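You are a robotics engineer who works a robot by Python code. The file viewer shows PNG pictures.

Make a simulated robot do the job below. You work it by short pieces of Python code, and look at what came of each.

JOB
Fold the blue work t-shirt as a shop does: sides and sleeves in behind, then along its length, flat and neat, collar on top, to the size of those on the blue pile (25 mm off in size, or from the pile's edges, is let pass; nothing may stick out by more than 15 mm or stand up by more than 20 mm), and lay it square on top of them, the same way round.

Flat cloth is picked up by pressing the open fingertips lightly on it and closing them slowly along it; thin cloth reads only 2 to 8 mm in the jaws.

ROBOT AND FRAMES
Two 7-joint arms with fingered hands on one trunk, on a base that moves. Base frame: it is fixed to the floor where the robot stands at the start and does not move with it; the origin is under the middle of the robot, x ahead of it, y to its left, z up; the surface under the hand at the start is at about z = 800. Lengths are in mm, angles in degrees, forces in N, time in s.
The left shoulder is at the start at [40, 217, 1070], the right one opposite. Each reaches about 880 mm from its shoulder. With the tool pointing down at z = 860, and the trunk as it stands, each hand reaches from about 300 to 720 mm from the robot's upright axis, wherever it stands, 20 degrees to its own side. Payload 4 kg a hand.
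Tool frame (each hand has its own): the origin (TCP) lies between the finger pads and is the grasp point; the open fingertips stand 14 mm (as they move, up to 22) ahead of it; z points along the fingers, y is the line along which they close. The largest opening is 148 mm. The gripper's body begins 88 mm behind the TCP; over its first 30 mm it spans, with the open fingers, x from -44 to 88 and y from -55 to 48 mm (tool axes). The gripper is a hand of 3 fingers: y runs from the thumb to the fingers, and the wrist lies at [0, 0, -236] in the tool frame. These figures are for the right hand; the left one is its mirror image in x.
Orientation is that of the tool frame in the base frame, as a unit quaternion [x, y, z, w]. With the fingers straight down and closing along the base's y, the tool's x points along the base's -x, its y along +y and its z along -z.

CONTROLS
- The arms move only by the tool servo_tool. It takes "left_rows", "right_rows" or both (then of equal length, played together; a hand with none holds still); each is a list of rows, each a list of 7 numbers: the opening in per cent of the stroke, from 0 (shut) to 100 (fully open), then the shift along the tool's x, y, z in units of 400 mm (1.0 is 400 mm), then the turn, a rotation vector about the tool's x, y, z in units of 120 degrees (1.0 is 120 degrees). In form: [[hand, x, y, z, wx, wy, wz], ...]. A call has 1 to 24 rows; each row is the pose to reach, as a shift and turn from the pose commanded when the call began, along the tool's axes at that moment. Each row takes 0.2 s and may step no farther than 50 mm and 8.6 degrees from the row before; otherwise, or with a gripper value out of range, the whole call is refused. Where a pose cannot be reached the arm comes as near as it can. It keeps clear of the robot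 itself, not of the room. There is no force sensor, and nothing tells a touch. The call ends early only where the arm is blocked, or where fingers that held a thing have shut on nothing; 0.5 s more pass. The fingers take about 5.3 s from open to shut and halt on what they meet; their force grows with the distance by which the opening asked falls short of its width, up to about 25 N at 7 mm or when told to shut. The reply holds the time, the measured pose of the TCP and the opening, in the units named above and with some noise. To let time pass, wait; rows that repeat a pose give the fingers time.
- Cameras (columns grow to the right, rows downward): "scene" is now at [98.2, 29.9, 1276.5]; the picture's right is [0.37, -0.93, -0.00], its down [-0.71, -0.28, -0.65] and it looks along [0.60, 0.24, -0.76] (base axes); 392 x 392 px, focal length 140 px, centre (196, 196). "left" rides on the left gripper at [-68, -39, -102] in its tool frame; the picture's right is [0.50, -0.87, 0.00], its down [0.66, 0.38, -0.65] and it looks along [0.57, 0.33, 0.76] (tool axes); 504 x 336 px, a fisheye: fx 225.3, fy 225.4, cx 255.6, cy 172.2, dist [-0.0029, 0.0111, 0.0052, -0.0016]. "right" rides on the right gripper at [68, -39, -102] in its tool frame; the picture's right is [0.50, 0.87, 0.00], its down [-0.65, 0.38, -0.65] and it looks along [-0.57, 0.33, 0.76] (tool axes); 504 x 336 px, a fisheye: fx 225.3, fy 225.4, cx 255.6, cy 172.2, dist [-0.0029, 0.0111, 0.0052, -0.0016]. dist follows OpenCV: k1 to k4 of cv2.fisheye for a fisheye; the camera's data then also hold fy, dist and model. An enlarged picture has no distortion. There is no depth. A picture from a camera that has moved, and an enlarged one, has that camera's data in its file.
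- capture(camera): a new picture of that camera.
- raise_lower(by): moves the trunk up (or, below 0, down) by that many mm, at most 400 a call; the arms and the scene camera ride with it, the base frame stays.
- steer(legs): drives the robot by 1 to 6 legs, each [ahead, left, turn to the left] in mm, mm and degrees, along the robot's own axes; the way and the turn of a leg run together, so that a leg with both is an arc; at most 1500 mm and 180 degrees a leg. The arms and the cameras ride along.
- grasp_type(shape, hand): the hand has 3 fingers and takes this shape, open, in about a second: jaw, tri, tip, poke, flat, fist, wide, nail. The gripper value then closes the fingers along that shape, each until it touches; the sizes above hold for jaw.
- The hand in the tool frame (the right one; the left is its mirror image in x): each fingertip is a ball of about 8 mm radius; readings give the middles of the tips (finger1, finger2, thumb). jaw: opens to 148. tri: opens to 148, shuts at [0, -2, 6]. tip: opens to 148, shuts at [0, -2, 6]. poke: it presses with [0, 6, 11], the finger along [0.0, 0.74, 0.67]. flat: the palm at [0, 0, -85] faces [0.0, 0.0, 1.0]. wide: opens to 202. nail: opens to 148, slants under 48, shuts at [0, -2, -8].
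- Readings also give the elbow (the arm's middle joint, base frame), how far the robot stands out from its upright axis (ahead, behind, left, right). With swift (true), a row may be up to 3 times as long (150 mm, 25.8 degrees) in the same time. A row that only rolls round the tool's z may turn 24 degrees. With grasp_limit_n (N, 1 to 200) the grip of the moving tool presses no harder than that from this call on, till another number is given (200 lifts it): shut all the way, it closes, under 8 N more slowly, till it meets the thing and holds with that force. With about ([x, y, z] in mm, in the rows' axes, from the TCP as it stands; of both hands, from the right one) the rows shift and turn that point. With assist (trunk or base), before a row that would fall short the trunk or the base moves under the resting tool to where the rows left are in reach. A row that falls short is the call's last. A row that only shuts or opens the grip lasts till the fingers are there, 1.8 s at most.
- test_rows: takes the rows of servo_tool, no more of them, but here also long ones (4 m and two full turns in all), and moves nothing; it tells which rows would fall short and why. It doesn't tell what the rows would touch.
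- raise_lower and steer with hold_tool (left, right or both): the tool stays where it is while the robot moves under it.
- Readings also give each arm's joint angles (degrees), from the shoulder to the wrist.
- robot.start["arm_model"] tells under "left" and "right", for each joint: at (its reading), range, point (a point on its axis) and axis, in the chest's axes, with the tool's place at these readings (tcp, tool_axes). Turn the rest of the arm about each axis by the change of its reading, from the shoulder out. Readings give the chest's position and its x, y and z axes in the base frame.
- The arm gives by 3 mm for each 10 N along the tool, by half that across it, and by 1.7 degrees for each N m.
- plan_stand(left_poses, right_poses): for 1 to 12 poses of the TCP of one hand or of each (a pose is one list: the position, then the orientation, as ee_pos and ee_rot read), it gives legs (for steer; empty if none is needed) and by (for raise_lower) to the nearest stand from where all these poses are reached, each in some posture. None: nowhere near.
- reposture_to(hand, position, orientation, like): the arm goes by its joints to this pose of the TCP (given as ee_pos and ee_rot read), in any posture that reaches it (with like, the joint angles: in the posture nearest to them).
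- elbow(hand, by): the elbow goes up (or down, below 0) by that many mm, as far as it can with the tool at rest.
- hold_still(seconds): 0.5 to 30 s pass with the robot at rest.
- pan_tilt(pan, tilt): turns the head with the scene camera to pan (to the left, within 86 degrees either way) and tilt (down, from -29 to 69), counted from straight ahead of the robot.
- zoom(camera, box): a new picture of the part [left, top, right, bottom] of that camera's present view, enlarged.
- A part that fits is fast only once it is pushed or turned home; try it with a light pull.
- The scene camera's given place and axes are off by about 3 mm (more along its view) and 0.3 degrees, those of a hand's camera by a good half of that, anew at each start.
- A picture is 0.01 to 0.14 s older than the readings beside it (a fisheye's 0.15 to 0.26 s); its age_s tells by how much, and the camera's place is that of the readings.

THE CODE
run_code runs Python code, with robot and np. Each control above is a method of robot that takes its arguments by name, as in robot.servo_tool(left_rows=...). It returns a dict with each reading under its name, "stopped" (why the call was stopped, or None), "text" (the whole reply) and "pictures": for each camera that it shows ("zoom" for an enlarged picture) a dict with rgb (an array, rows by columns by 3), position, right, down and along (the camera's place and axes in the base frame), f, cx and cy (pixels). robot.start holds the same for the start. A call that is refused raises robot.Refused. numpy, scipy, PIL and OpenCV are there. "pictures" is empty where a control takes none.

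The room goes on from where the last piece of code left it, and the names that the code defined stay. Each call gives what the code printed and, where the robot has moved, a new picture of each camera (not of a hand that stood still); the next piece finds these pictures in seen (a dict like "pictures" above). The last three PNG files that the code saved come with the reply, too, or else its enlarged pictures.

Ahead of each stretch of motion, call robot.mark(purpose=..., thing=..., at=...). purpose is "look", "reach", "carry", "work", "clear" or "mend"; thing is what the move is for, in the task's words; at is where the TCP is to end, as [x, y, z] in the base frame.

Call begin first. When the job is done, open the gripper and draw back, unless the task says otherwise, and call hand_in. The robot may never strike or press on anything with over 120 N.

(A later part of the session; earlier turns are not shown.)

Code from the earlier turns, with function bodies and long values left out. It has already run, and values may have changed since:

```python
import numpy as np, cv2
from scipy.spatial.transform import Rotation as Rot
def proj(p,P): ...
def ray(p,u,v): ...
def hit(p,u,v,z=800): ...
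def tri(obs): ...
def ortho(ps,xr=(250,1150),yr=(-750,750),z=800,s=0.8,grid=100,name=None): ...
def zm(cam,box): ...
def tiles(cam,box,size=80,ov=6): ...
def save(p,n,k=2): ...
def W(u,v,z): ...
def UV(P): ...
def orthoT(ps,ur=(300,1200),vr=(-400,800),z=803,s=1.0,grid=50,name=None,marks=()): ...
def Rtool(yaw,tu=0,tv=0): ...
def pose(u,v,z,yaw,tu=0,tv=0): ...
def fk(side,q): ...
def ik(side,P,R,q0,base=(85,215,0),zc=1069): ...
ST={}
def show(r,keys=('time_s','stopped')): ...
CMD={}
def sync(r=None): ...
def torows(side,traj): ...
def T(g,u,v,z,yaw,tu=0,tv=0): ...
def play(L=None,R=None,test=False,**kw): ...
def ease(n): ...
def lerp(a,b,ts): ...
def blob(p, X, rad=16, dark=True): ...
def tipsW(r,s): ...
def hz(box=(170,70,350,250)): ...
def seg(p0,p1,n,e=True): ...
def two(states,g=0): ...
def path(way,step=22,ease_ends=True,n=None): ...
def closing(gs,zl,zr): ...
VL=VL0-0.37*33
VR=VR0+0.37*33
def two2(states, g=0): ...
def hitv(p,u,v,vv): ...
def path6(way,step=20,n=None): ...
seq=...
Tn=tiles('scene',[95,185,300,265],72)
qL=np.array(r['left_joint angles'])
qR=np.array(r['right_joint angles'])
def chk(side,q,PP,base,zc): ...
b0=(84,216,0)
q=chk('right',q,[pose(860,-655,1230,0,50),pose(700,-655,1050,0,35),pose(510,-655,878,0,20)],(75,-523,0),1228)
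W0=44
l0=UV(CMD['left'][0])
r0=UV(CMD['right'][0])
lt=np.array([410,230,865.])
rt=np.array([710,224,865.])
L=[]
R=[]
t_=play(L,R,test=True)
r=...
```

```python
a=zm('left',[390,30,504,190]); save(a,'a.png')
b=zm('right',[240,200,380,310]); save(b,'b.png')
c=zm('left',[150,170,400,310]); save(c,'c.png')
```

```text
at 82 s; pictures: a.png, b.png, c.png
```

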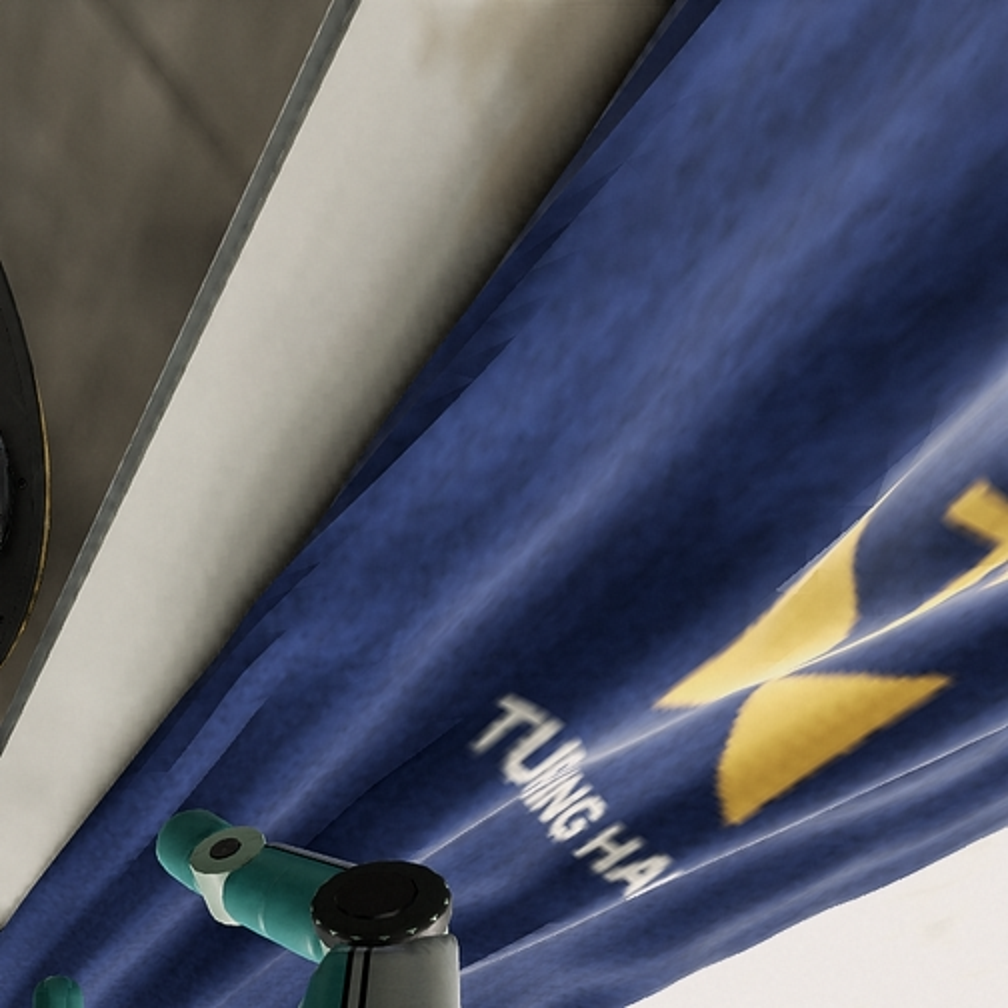

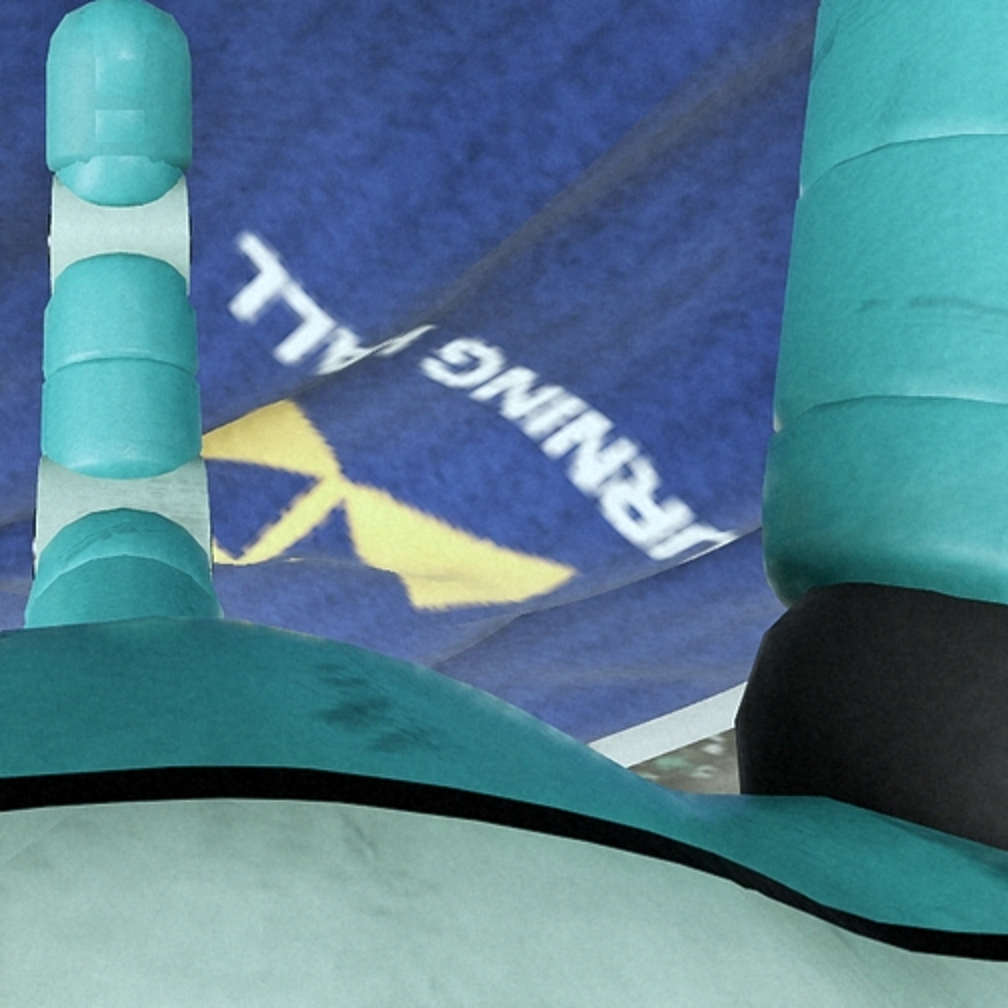

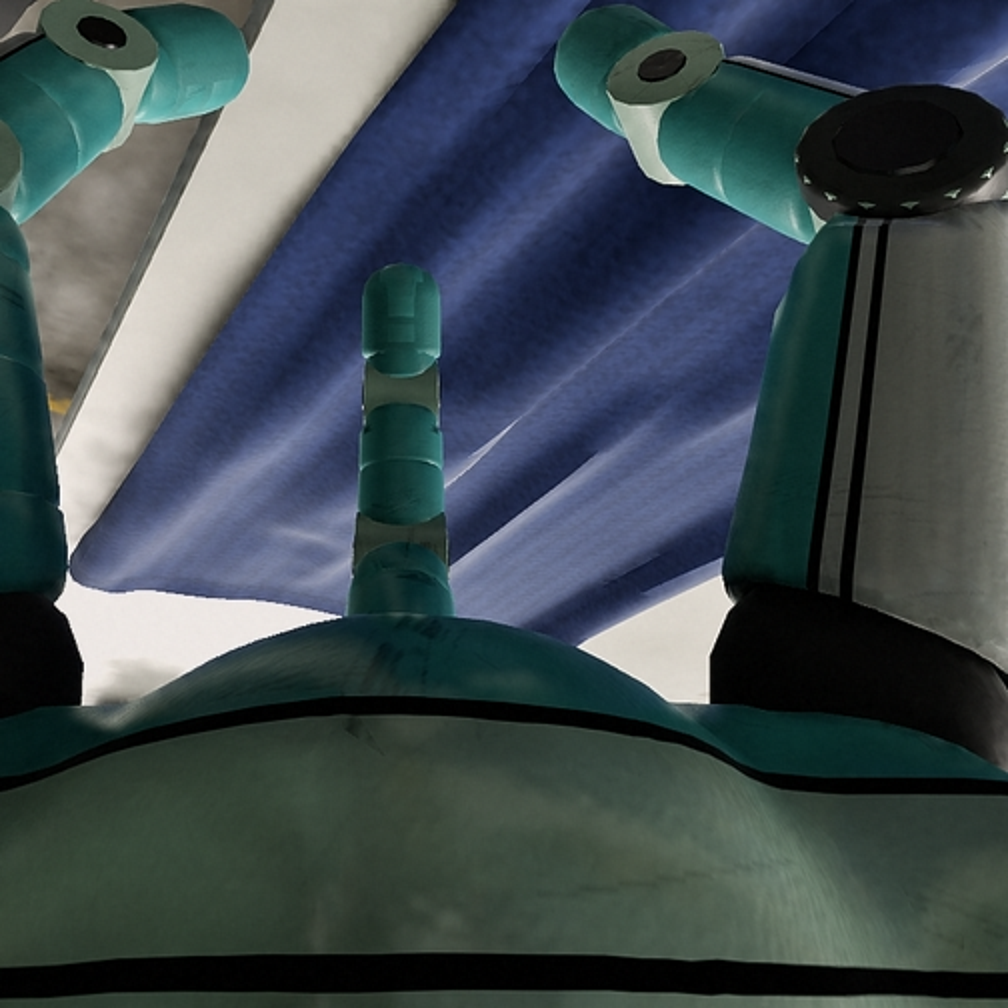

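```python
for nm,o in [('logo near-bot',[(a,655/2,707/2),(b,575/2,573/2)]),('logo c',[(a,765/2,682/2),(b,340/2,480/2)]),('R bottom (crest)',[(a,525/2,797/2),(b,690/2,530/2)]),('G',[(a,575/2,825/2),(b,465/2,362/2)]),('logo near-top',[(a,868/2,518/2),(b,418/2,608/2)])]:
    X,res=tri(o); print(nm,UV(X),res)
sN=Tn
for p in Tn:
    uv=proj(p,W(620,335,830)); print(uv)
```

```text
logo near-bot [523.6 352.1 833.3] [array([-5.3,  1.3]), array([-2.4,  3.3])]
logo c [564.1 379.2 815.4] [array([-4.3,  0.9]), array([-1.7,  2.6])]
R bottom (crest) [520.7 322.2 833.7] [array([-2.2,  0.5]), array([-1.6,  1.7])]
G [569.9 328.9 813.3] [array([-4.2,  0.7]), array([-3.2,  3.6])]
logo near-top [527.2 397.9 825.3] [array([-1.6,  0.5]), array([-0.4,  0.7])]
[407.  124.9]
[407.   81.3]
[167.4 124.9]
[167.4  81.3]
[-77.6 124.9]
[-77.6  81.3]
[-317.1  124.9]
[-317.1   81.3]
at 82 s; pictures: none, as the robot has not moved
```

```python
ULs,URs=412.5,710.0; VLm,VRm=230,224
robot.mark(purpose='reach',thing='blue work t-shirt, both edges at mid-length',at=list(W(ULs,VLm,816)))
L=[T(W0,410+(ULs-410)*t,VLm,z,150) for t,z in ((0.5,848),(1,832),(1,822),(1,817.5),(1,816))]
R=[T(W0,URs,VRm,z+2.3,90,7) for z in (848,832,822,817.5,816)]
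r=play(L,R); print(tipsW(r,'left'),tipsW(r,'right'))
def closing3(gs,zl,zr):
    L=[];R=[]
    for g in gs:
        sh=0.5*0.74*(W0-max(g,4))
        L.append(T(g,ULs+sh,VLm,zl,150)); R.append(T(g,URs-sh,VRm,zr+2.3-sh*0.122,90,7))
    return L,R
hz();
```

```text
t 83.5 stopped None base [ 84.1 215.8] -4.8 chest z 1128.4
left uvz [412.1 229.9 816.9] w 63.2 tips [[-34.9, 20.1, 6.5], [34.5, 19.8, 5.7], [-0.1, -39.6, 6.3]] q [76.5, 15.9, -91.2, 125.5, -141.6, 114.7, 132.0]
right uvz [709.7 224.2 819.5] w 64.7 tips [[34.3, 19.5, 6.1], [-35.6, 19.6, 5.3], [-0.2, -40.7, 5.8]] q [87.9, -0.4, -102.9, 52.5, -115.4, 88.3, 27.6]
TEXT ["left joints allow a turn about the tool's z of: [340.0, -60.0]", "right joints allow a turn about the tool's z of: [150.0, -200.0]"]
[[371.9 229.9 810.5]
 [432.2 195.6 811.1]
 [431.8 264.3 810.6]] [[690.9 190.  811. ]
 [691.1 259.9 812. ]
 [750.8 224.2 818.6]]
at 83 s; pictures: scene, right, left, hz.png
```

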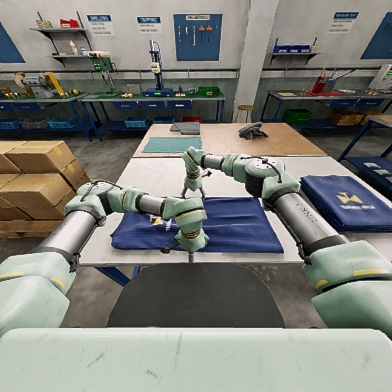

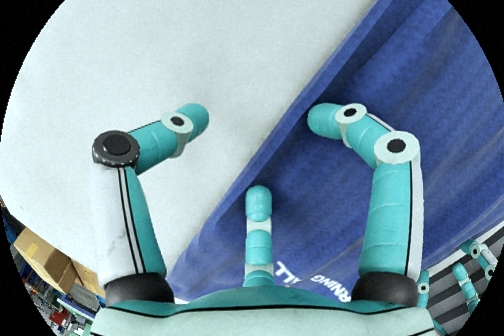

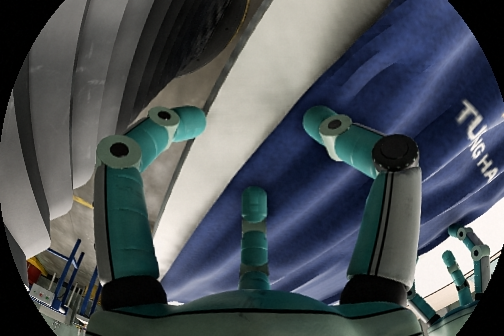

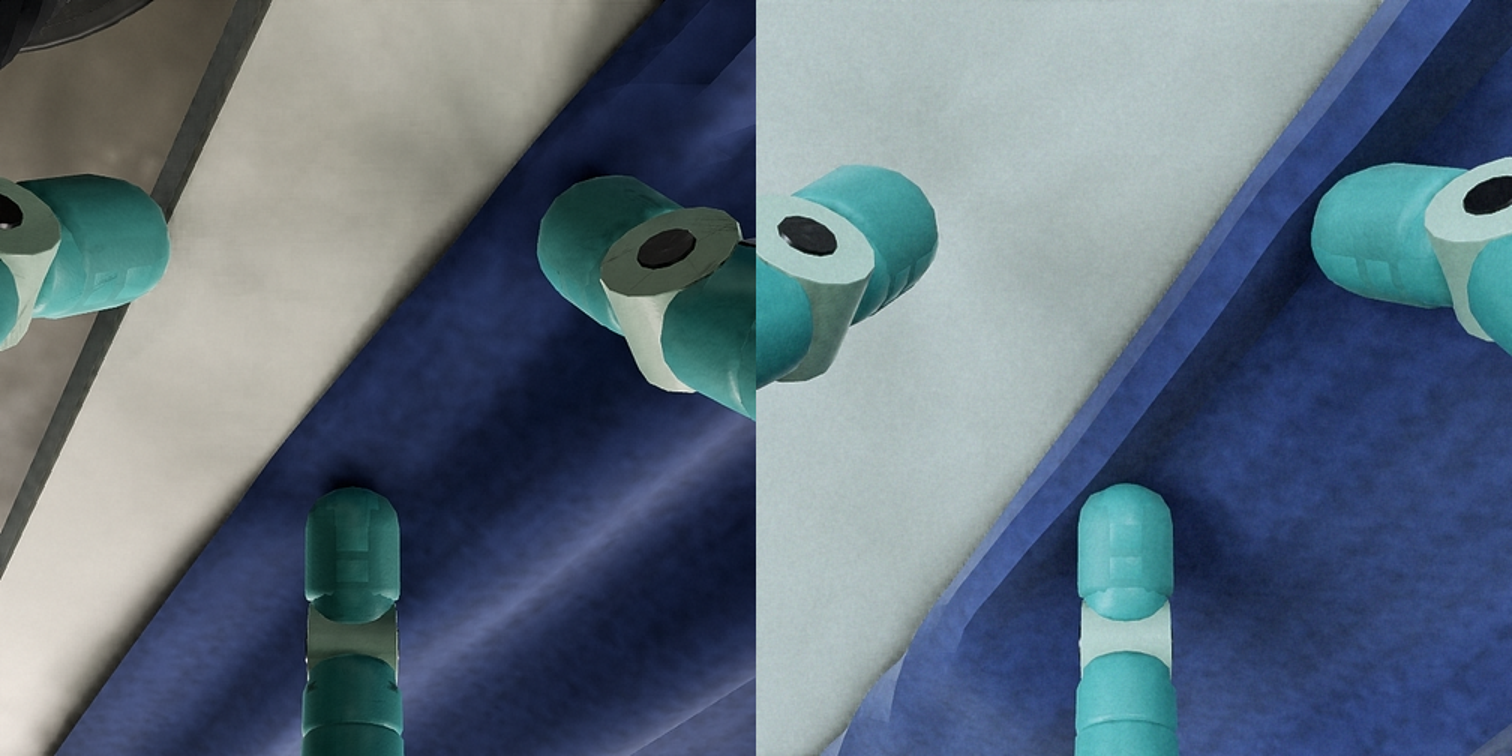

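```python
robot.mark(purpose='work',thing='blue work t-shirt, pinch both edges at mid-length',at=list(W(427,VLm,814)))
r=play(*closing3([44,44]+list(np.linspace(44,20,8)[1:]),814.0,813.8))
print(tipsW(r,'left'),tipsW(r,'right'))
hz((130,30,390,290));
```

```text
t 85.8 stopped None base [ 84.1 215.8] -4.8 chest z 1128.4
left uvz [421.  229.3 815.8] w 49.7 tips [[-20.2, 10.8, 6.4], [19.1, 11.3, 6.0], [-0.1, -42.6, 5.8]] q [76.6, 16.2, -91.1, 123.8, -141.2, 114.0, 130.4]
right uvz [701.5 224.3 816.8] w 28.9 tips [[18.8, 9.6, 4.9], [-18.5, 9.7, 4.6], [0.4, -22.9, 6.3]] q [87.8, 0.8, -102.9, 56.0, -116.1, 87.8, 30.3]
TEXT ["left joints allow a turn about the tool's z of: [330.0, -60.0]", "right joints allow a turn about the tool's z of: [150.0, -200.0]"]
[[398.1 230.  809.4]
 [432.  210.  809.8]
 [442.1 266.3 810. ]] [[692.4 205.6 810.7]
 [692.5 242.9 811.1]
 [725.  223.8 813.3]]
at 86 s; pictures: scene, right, left, hz.png
```

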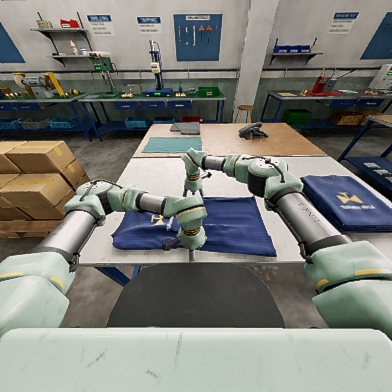

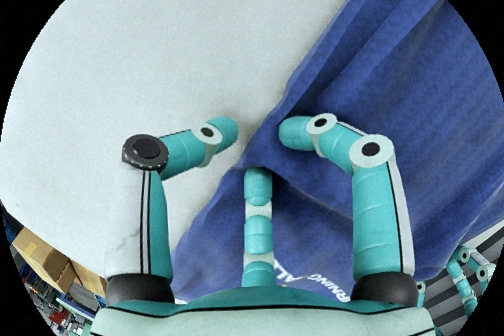

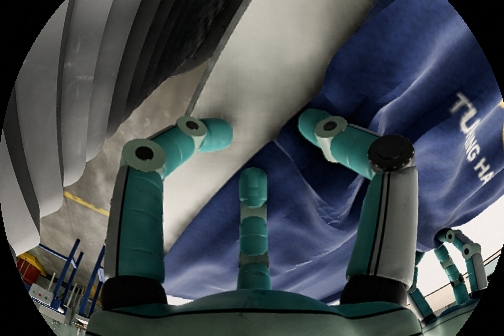

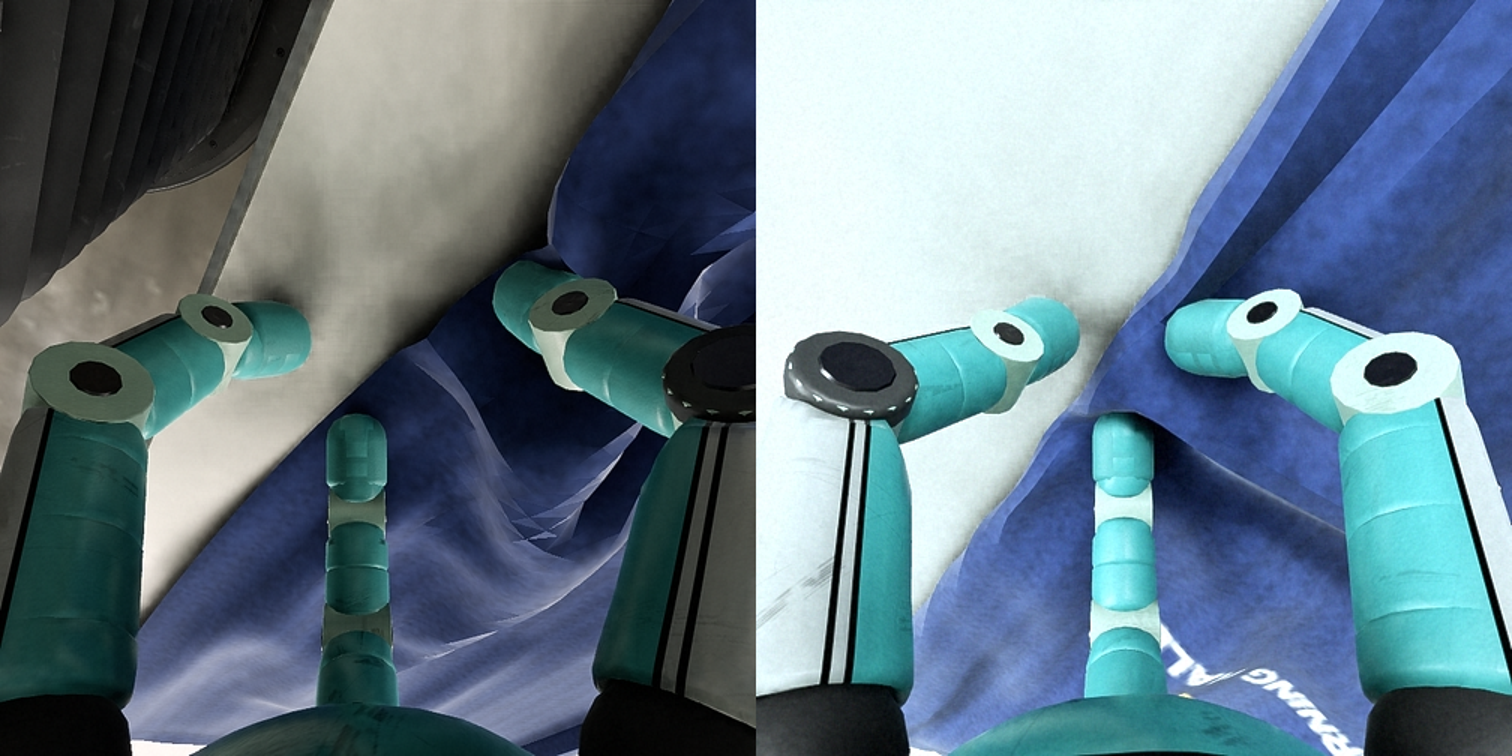

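```python
L=[T(g,ULs+8.9,VLm,z,150) for g,z in ((20,815.0),(17,815.2),(17,815.2),(17,815.2))]
r=play(L,None)
print(tipsW(r,'left'),tipsW(r,'right'))
hz((130,30,390,290));
```

```text
t 88.9 stopped stopped in row 4 (left hand): the held thing left the tool; the commanded pose is now the measured one base [ 84.1 215.8] -4.8 chest z 1128.3
left uvz [420.5 229.3 816.5] w 25.2 tips [[-18.1, 9.3, 5.6], [18.6, 9.7, 5.7], [0.3, -21.1, 6.7]] q [76.7, 16.1, -91.1, 123.8, -141.0, 114.2, 130.5]
right uvz [702.2 224.5 817.9] w 29.4 tips [[20.3, 11.8, 6.0], [-20.7, 12.1, 5.5], [0.4, -22.9, 6.4]] q [88.0, 0.7, -103.0, 55.7, -116.0, 88.1, 30.0]
TEXT ["left joints allow a turn about the tool's z of: [330.0, -60.0]", 'stopped in row 4 (left hand): the held thing left the tool; the commanded pose is now the measured one']
[[400.2 230.3 811. ]
 [431.8 211.7 810.7]
 [431.3 247.5 809.8]] [[691.  204.3 810.5]
 [690.9 245.3 811.1]
 [725.7 224.  814.3]]
at 89 s; pictures: scene, left, hz.png
```

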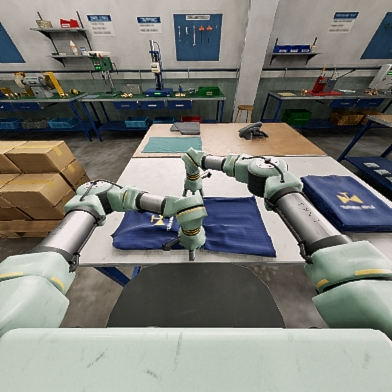

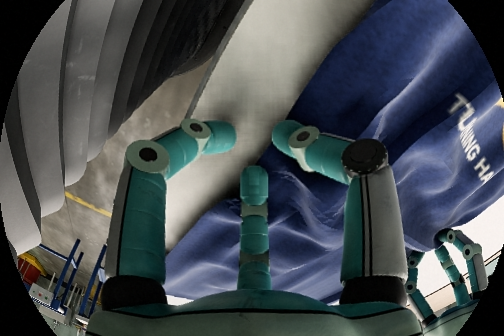

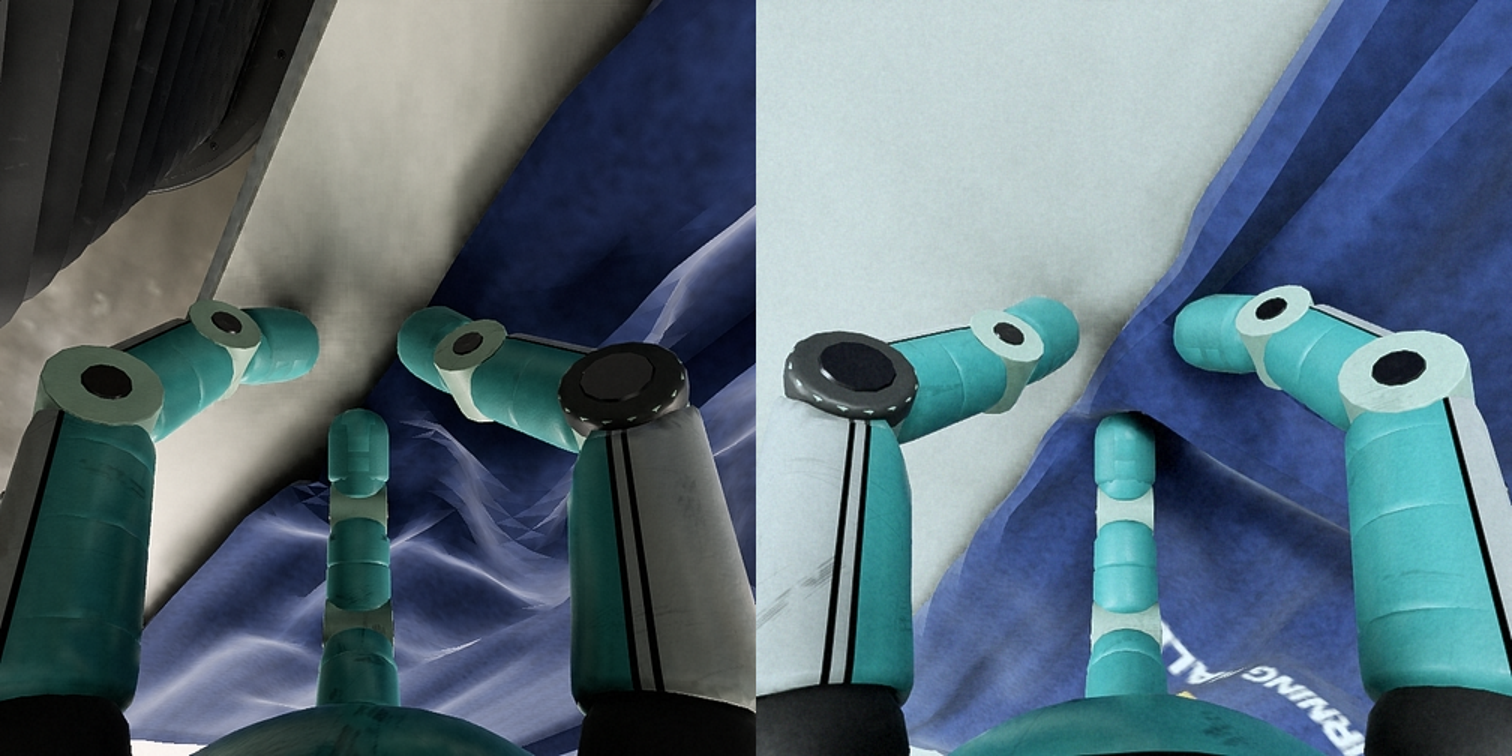

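```python
sync()
la=zm('left',[110,0,400,290]); save(la,'a.png')
cl=robot.capture(camera='left')['pictures']['left']
orthoT([cl,la],ur=(370,600),vr=(80,380),z=806,s=3.5,name='l.png',marks=[tuple(t[:2]) for t in tipsW(ST['r'],'left')]);
Tn=tiles('scene',[95,185,300,265],72); orthoT(Tn,ur=(330,800),vr=(-250,700),z=808,s=1.25,name='t.png');
```

```text
at 89 s; pictures: a.png, l.png, t.png
```

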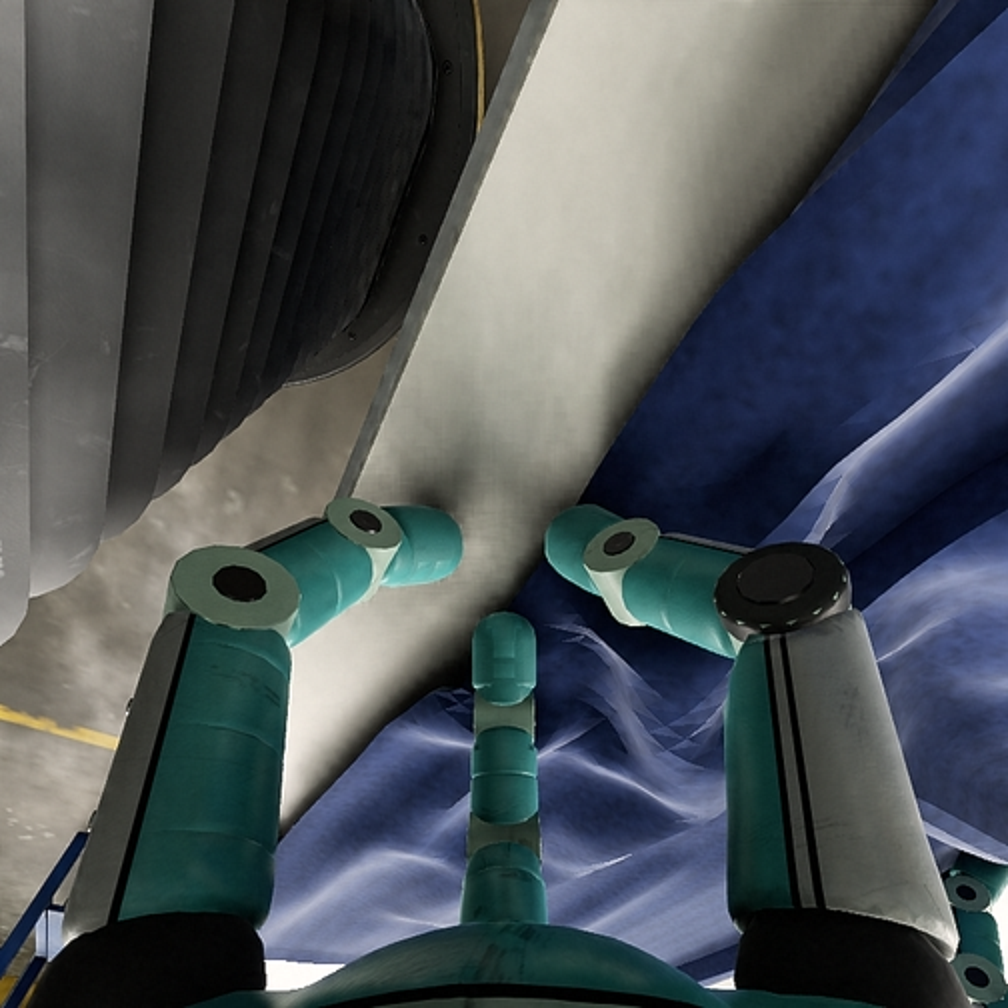

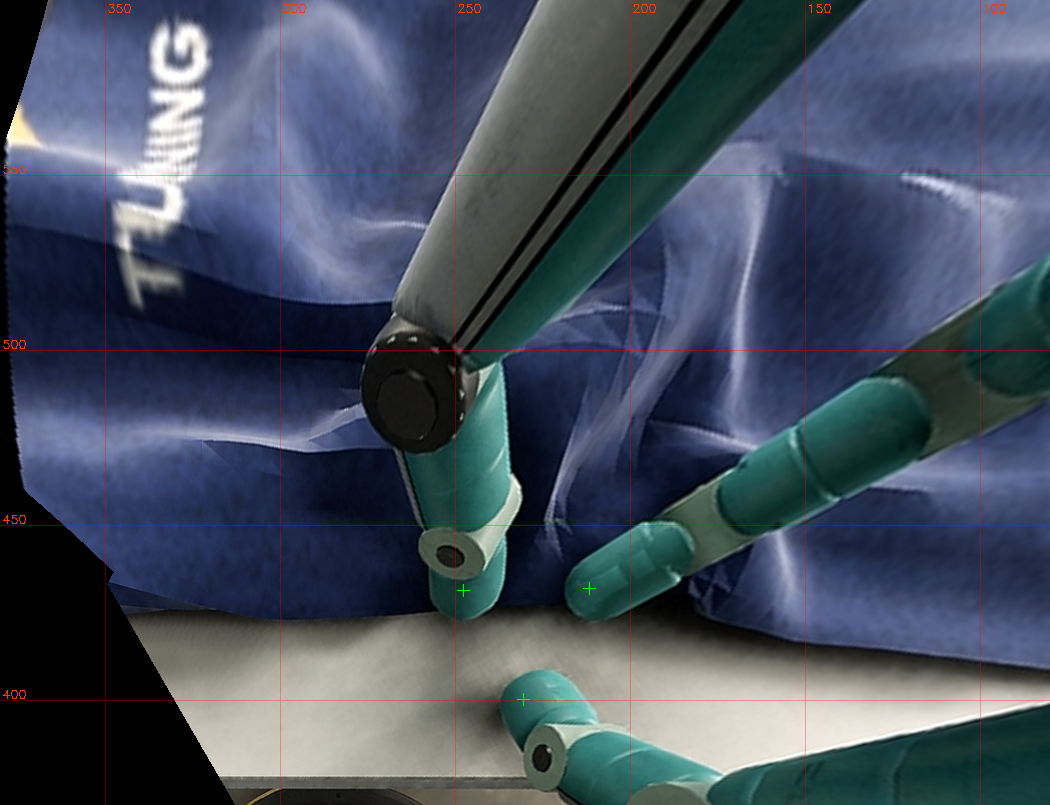

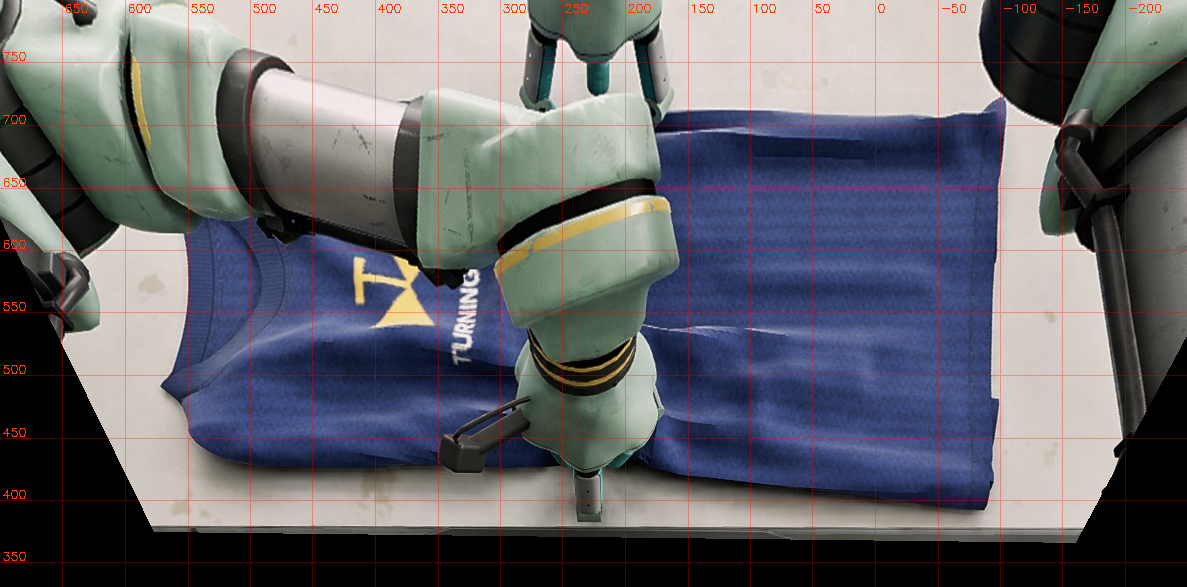

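```python
_,R=closing3([20]+list(np.linspace(20,0,6)[1:])+[0,0],0,814.0)
robot.mark(purpose='work',thing='blue work t-shirt, pinch the far edge at mid-length',at=list(W(695,VRm,815)))
r=play(None,R)
print(tipsW(r,'right'))
hz((130,30,390,290));
save(zm('right',[200,90,320,210]),'b.png')
```

```text
t 91.3 stopped None base [ 84.1 215.8] -4.8 chest z 1128.3
left uvz [420.4 229.5 816.5] w 24.7 tips [[-18.1, 9.3, 5.6], [18.6, 9.7, 5.7], [0.3, -21.1, 6.7]] q [76.7, 16.1, -91.1, 123.8, -141.0, 114.2, 130.5]
right uvz [694.9 223.3 815.1] w 10.7 tips [[8.2, 4.0, 3.5], [-8.1, 3.8, 4.7], [0.5, -9.5, 3.9]] q [87.9, 2.1, -103.1, 59.5, -117.0, 87.4, 32.5]
TEXT ["right joints allow a turn about the tool's z of: [160.0, -200.0]"]
[[691.4 215.1 811.1]
 [691.7 231.4 810. ]
 [704.9 222.8 812.4]]
at 91 s; pictures: scene, right, hz.png, b.png
```

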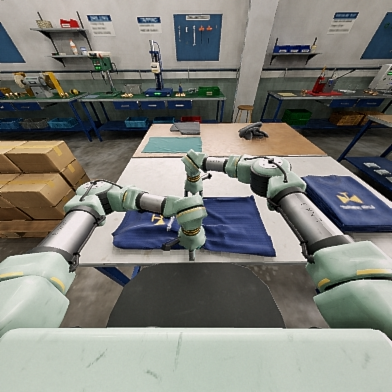

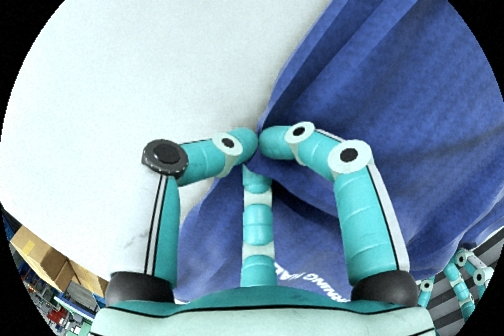

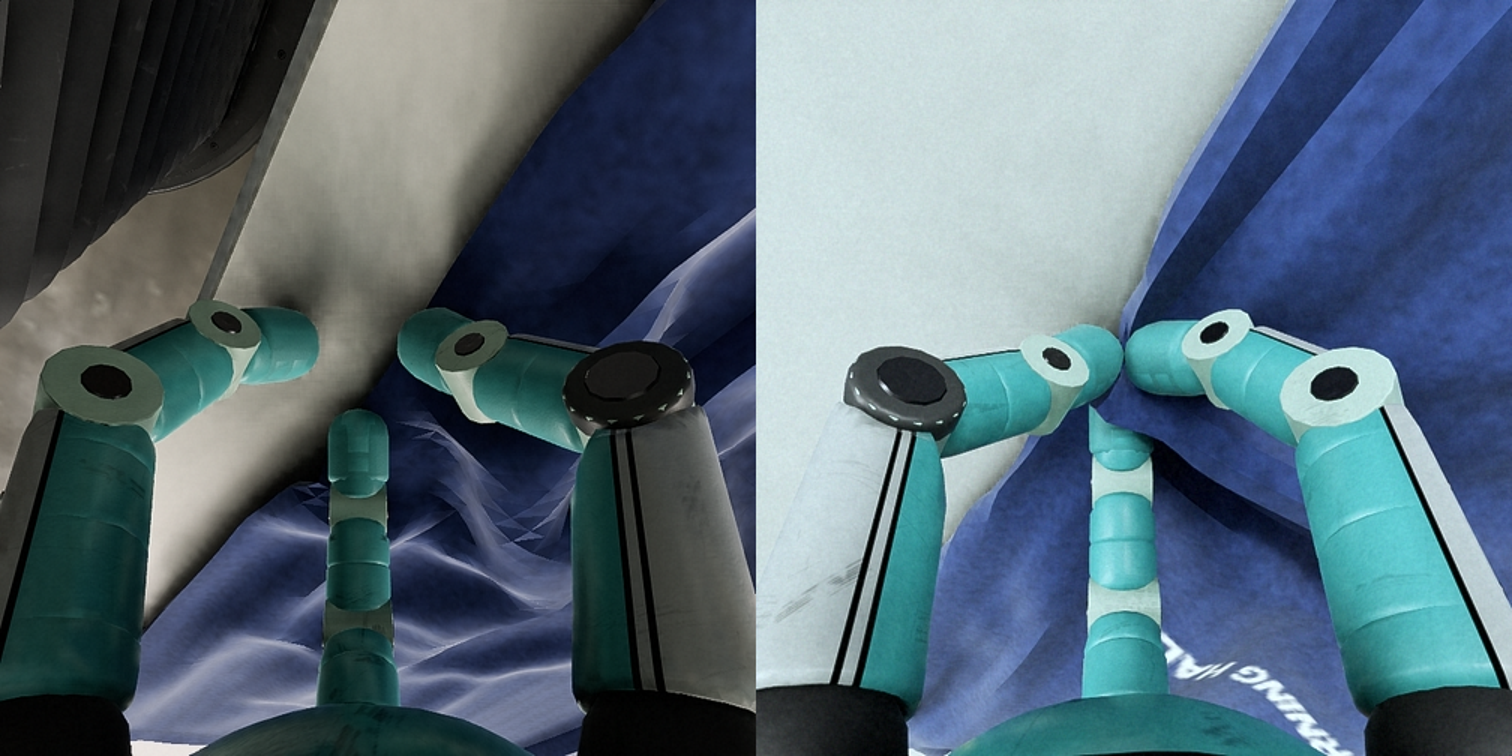

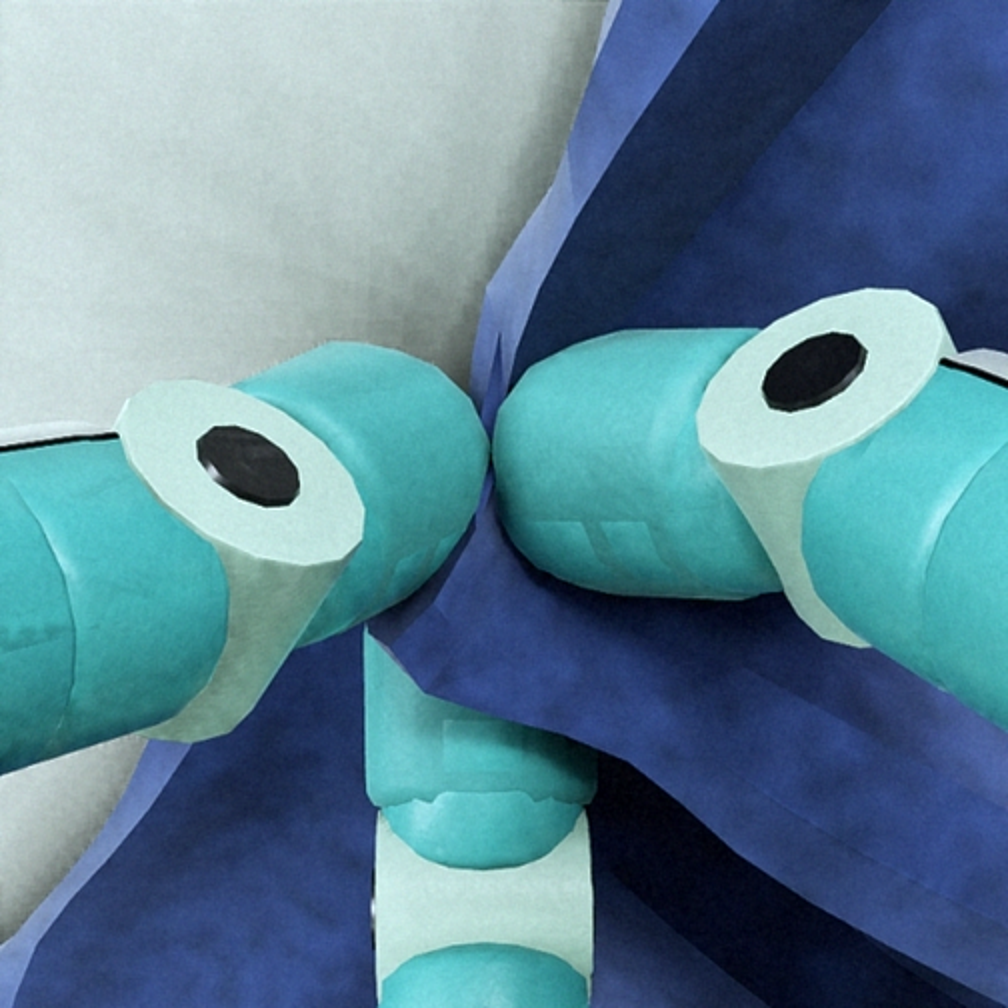

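```python
robot.mark(purpose='mend',thing='blue work t-shirt, smooth the ruck at the near edge',at=list(W(445,100,816)))
L=[T(17,u,v,z,150) for u,v,z in ((420,229.5,826),(422,226,845),(430,205,862),(442,170,866),(450,140,860))]
r=play(L,None)
la=zm('left',[110,0,400,290]); save(la,'a.png')
orthoT([seen['left'],la],ur=(370,650),vr=(-130,330),z=808,s=2.6,name='l.png',marks=[tuple(t[:2]) for t in tipsW(ST['r'],'left')]);
Tn=tiles('scene',[95,185,300,265],72); orthoT(Tn,ur=(330,800),vr=(-250,700),z=808,s=1.25,name='t.png');
```

```text
t 92.8 stopped None base [ 84.1 215.8] -4.8 chest z 1128.3
left uvz [450.1 139.  860. ] w 24.4 tips [[-18.1, 9.3, 5.6], [17.8, 10.4, 5.7], [0.3, -21.1, 6.7]] q [82.2, 2.5, -87.5, 107.1, -135.6, 115.8, 126.4]
right uvz [695.1 222.9 815.1] w 10.7 tips [[8.2, 4.0, 3.5], [-8.1, 3.8, 4.7], [0.5, -9.5, 3.9]] q [88.0, 2.1, -103.1, 59.6, -117.0, 87.4, 32.5]
TEXT ["left joints allow a turn about the tool's z of: [310.0, -60.0]"]
at 93 s; pictures: scene, left, a.png, l.png, t.png
```

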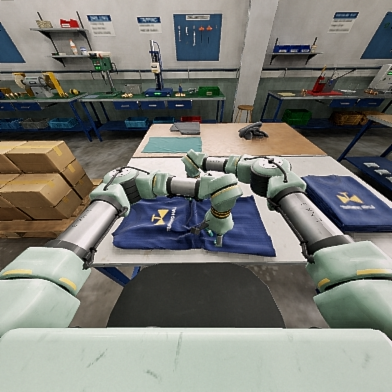

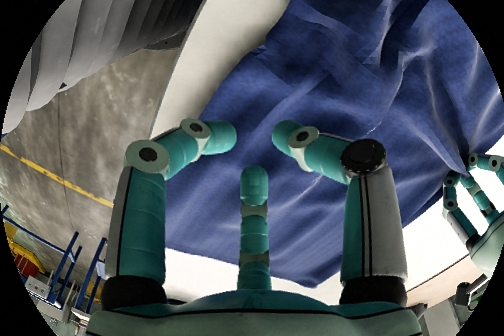

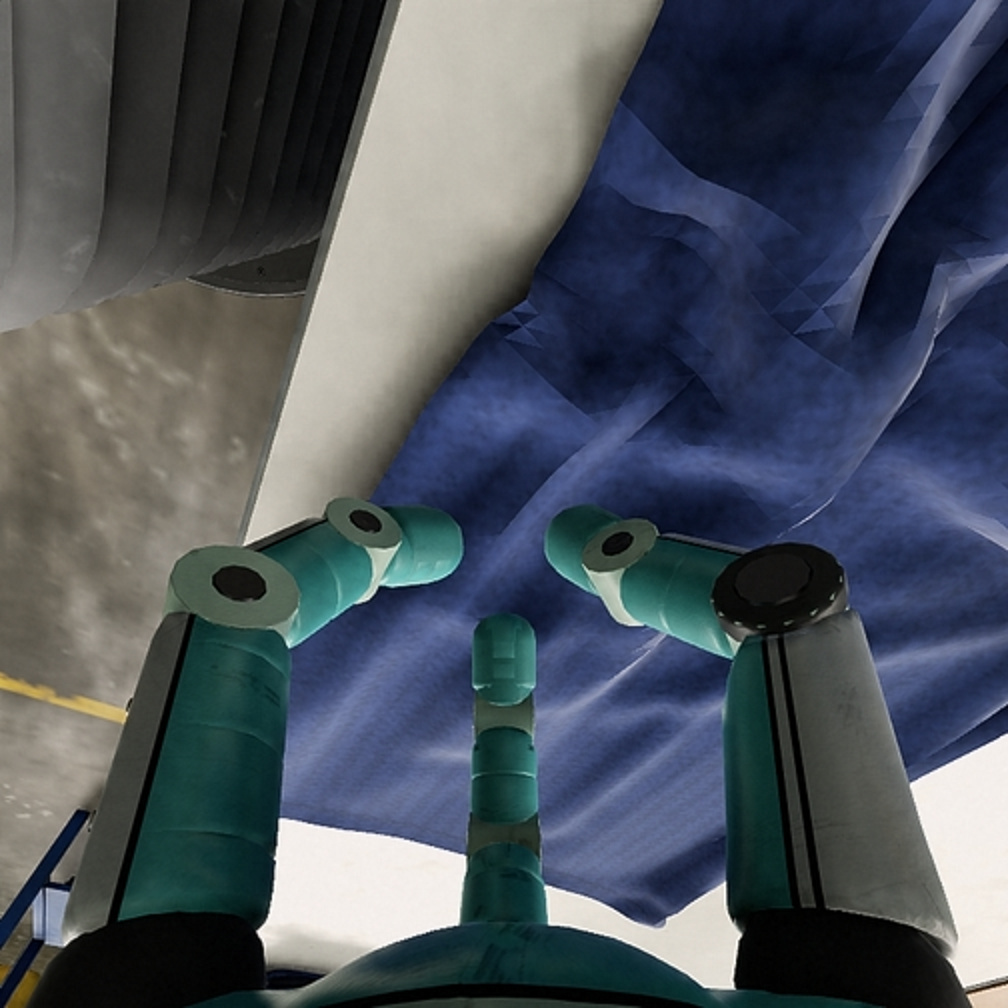

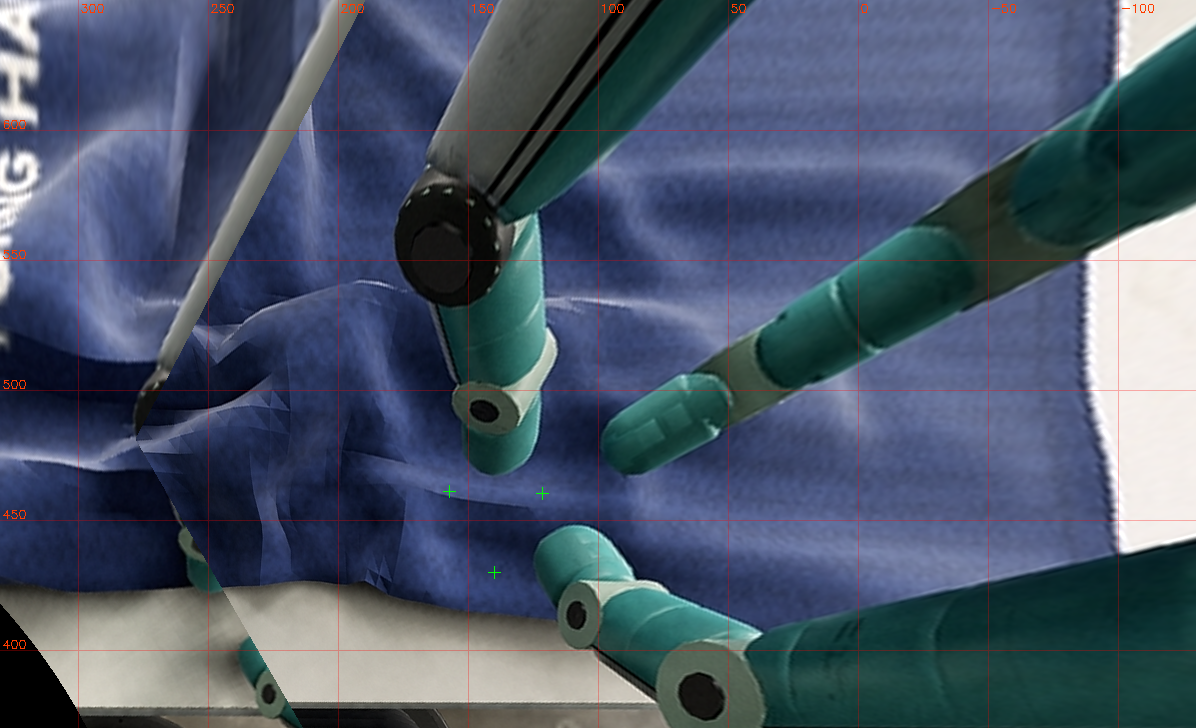

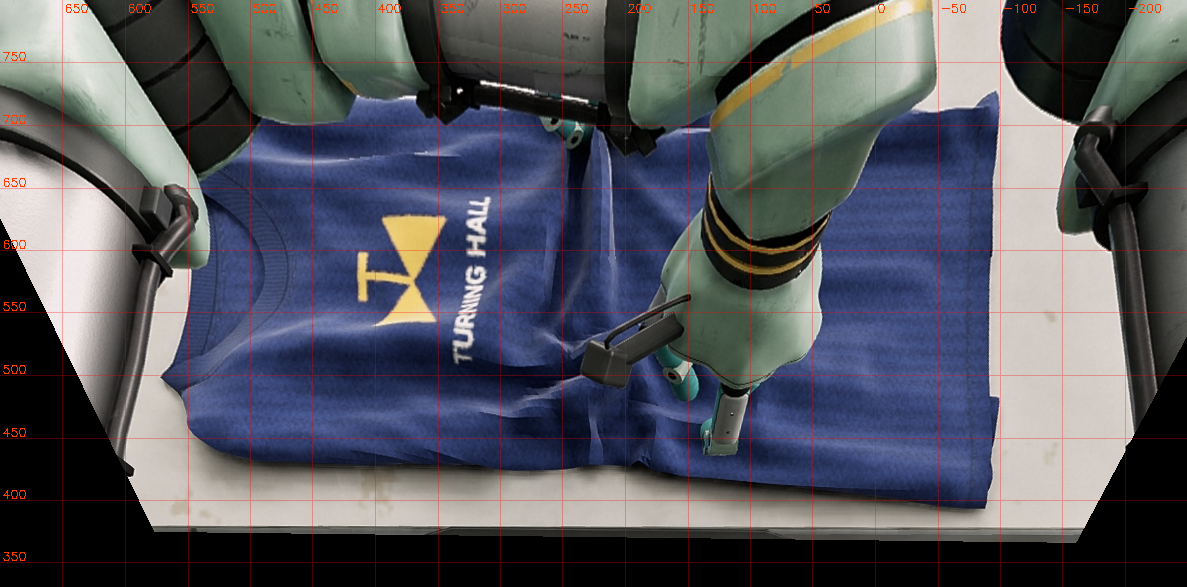

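```python
L=[T(17,u,v,z,150) for u,v,z in ((451,138,842),(451,137,826),(451,137,818),(451,137,815),(450,133,814.8),(448,126,814.8),(445,118,814.8),(442,110,814.8),(440,104,814.8),(439,102,814.8))]
r=play(L,None); print(tipsW(r,'left'))
Tn=tiles('scene',[95,185,300,265],72); orthoT(Tn,ur=(330,800),vr=(-250,700),z=808,s=1.25,name='t.png');
```

```text
t 95.3 stopped None base [ 84.1 215.8] -4.8 chest z 1128.4
left uvz [440.5 102.3 818. ] w 25.2 tips [[-18.1, 9.3, 5.6], [16.8, 8.5, 6.2], [0.3, -21.1, 6.7]] q [77.8, -3.3, -91.0, 101.3, -139.5, 112.7, 128.4]
right uvz [694.9 222.9 815. ] w 10.7 tips [[8.2, 4.0, 3.5], [-8.1, 3.8, 4.7], [0.5, -9.5, 3.9]] q [87.9, 2.0, -103.1, 59.4, -117.0, 87.4, 32.4]
TEXT ["left joints allow a turn about the tool's z of: [320.0, -60.0]"]
[[420.2 103.2 812.3]
 [450.9  86.6 811.9]
 [451.3 120.5 811.3]]
at 97 s; pictures: scene, left, t.png
```

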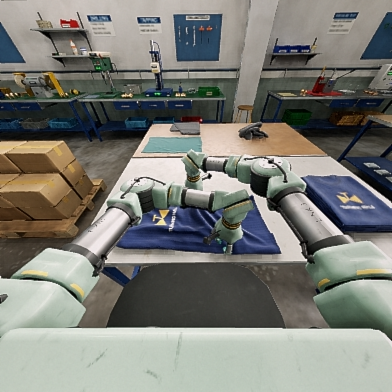

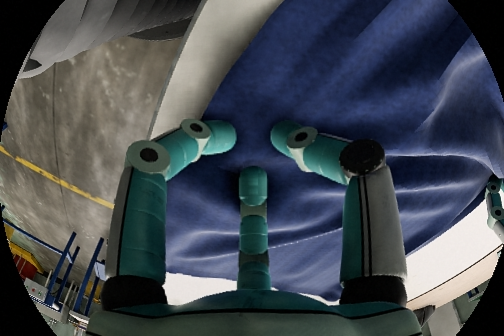

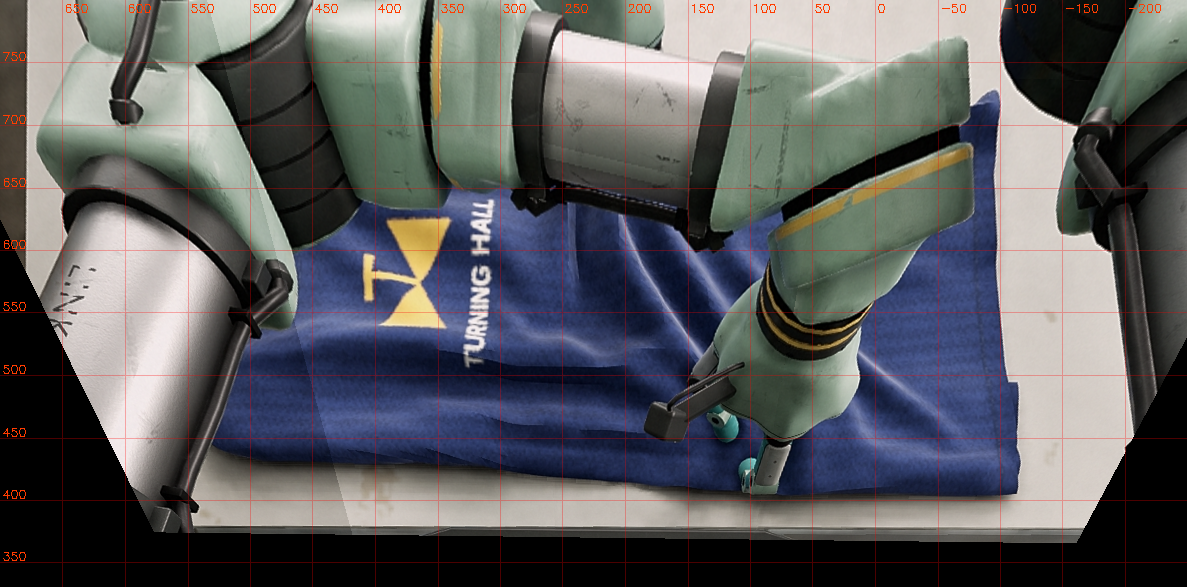

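```python
L=[T(g,u,v,z,150) for g,u,v,z in ((17,439,102,822),(20,438,105,838),(24,436,122,854),(28,432,150,862),(32,427,180,864),(36,423,205,862),(40,421,218,857),(42,420,220,852))]
robot.mark(purpose='mend',thing='blue work t-shirt, pinch the near edge anew',at=list(W(420,220,816)))
r=play(L,None); print(tipsW(r,'left'))
cl=robot.capture(camera='left')['pictures']['left']
la=zm('left',[110,0,400,290])
orthoT([cl,la],ur=(370,650),vr=(-130,380),z=808,s=2.3,name='l.png',marks=[tuple(t[:2]) for t in tipsW(ST['r'],'left')]);
Tn=tiles('scene',[95,185,300,265],72); orthoT(Tn,ur=(330,800),vr=(-250,700),z=808,s=1.25,name='t.png');
```

```text
t 98.8 stopped None base [ 84.1 215.8] -4.8 chest z 1128.3
left uvz [420.6 220.2 851.5] w 61.9 tips [[-34.4, 19.6, 6.1], [34.3, 19.1, 6.4], [0.0, -39.0, 5.2]] q [80.5, 14.5, -88.1, 124.2, -137.0, 116.3, 131.2]
right uvz [695.  222.9 815. ] w 10.7 tips [[8.2, 4.0, 3.5], [-8.1, 3.8, 4.7], [0.5, -9.5, 3.9]] q [88.0, 2.1, -103.1, 59.5, -117.0, 87.4, 32.5]
TEXT ["left joints allow a turn about the tool's z of: [320.0, -60.0]"]
[[381.  220.3 845.4]
 [440.8 186.5 845.2]
 [440.  254.  846.2]]
at 99 s; pictures: scene, left, l.png, t.png
```

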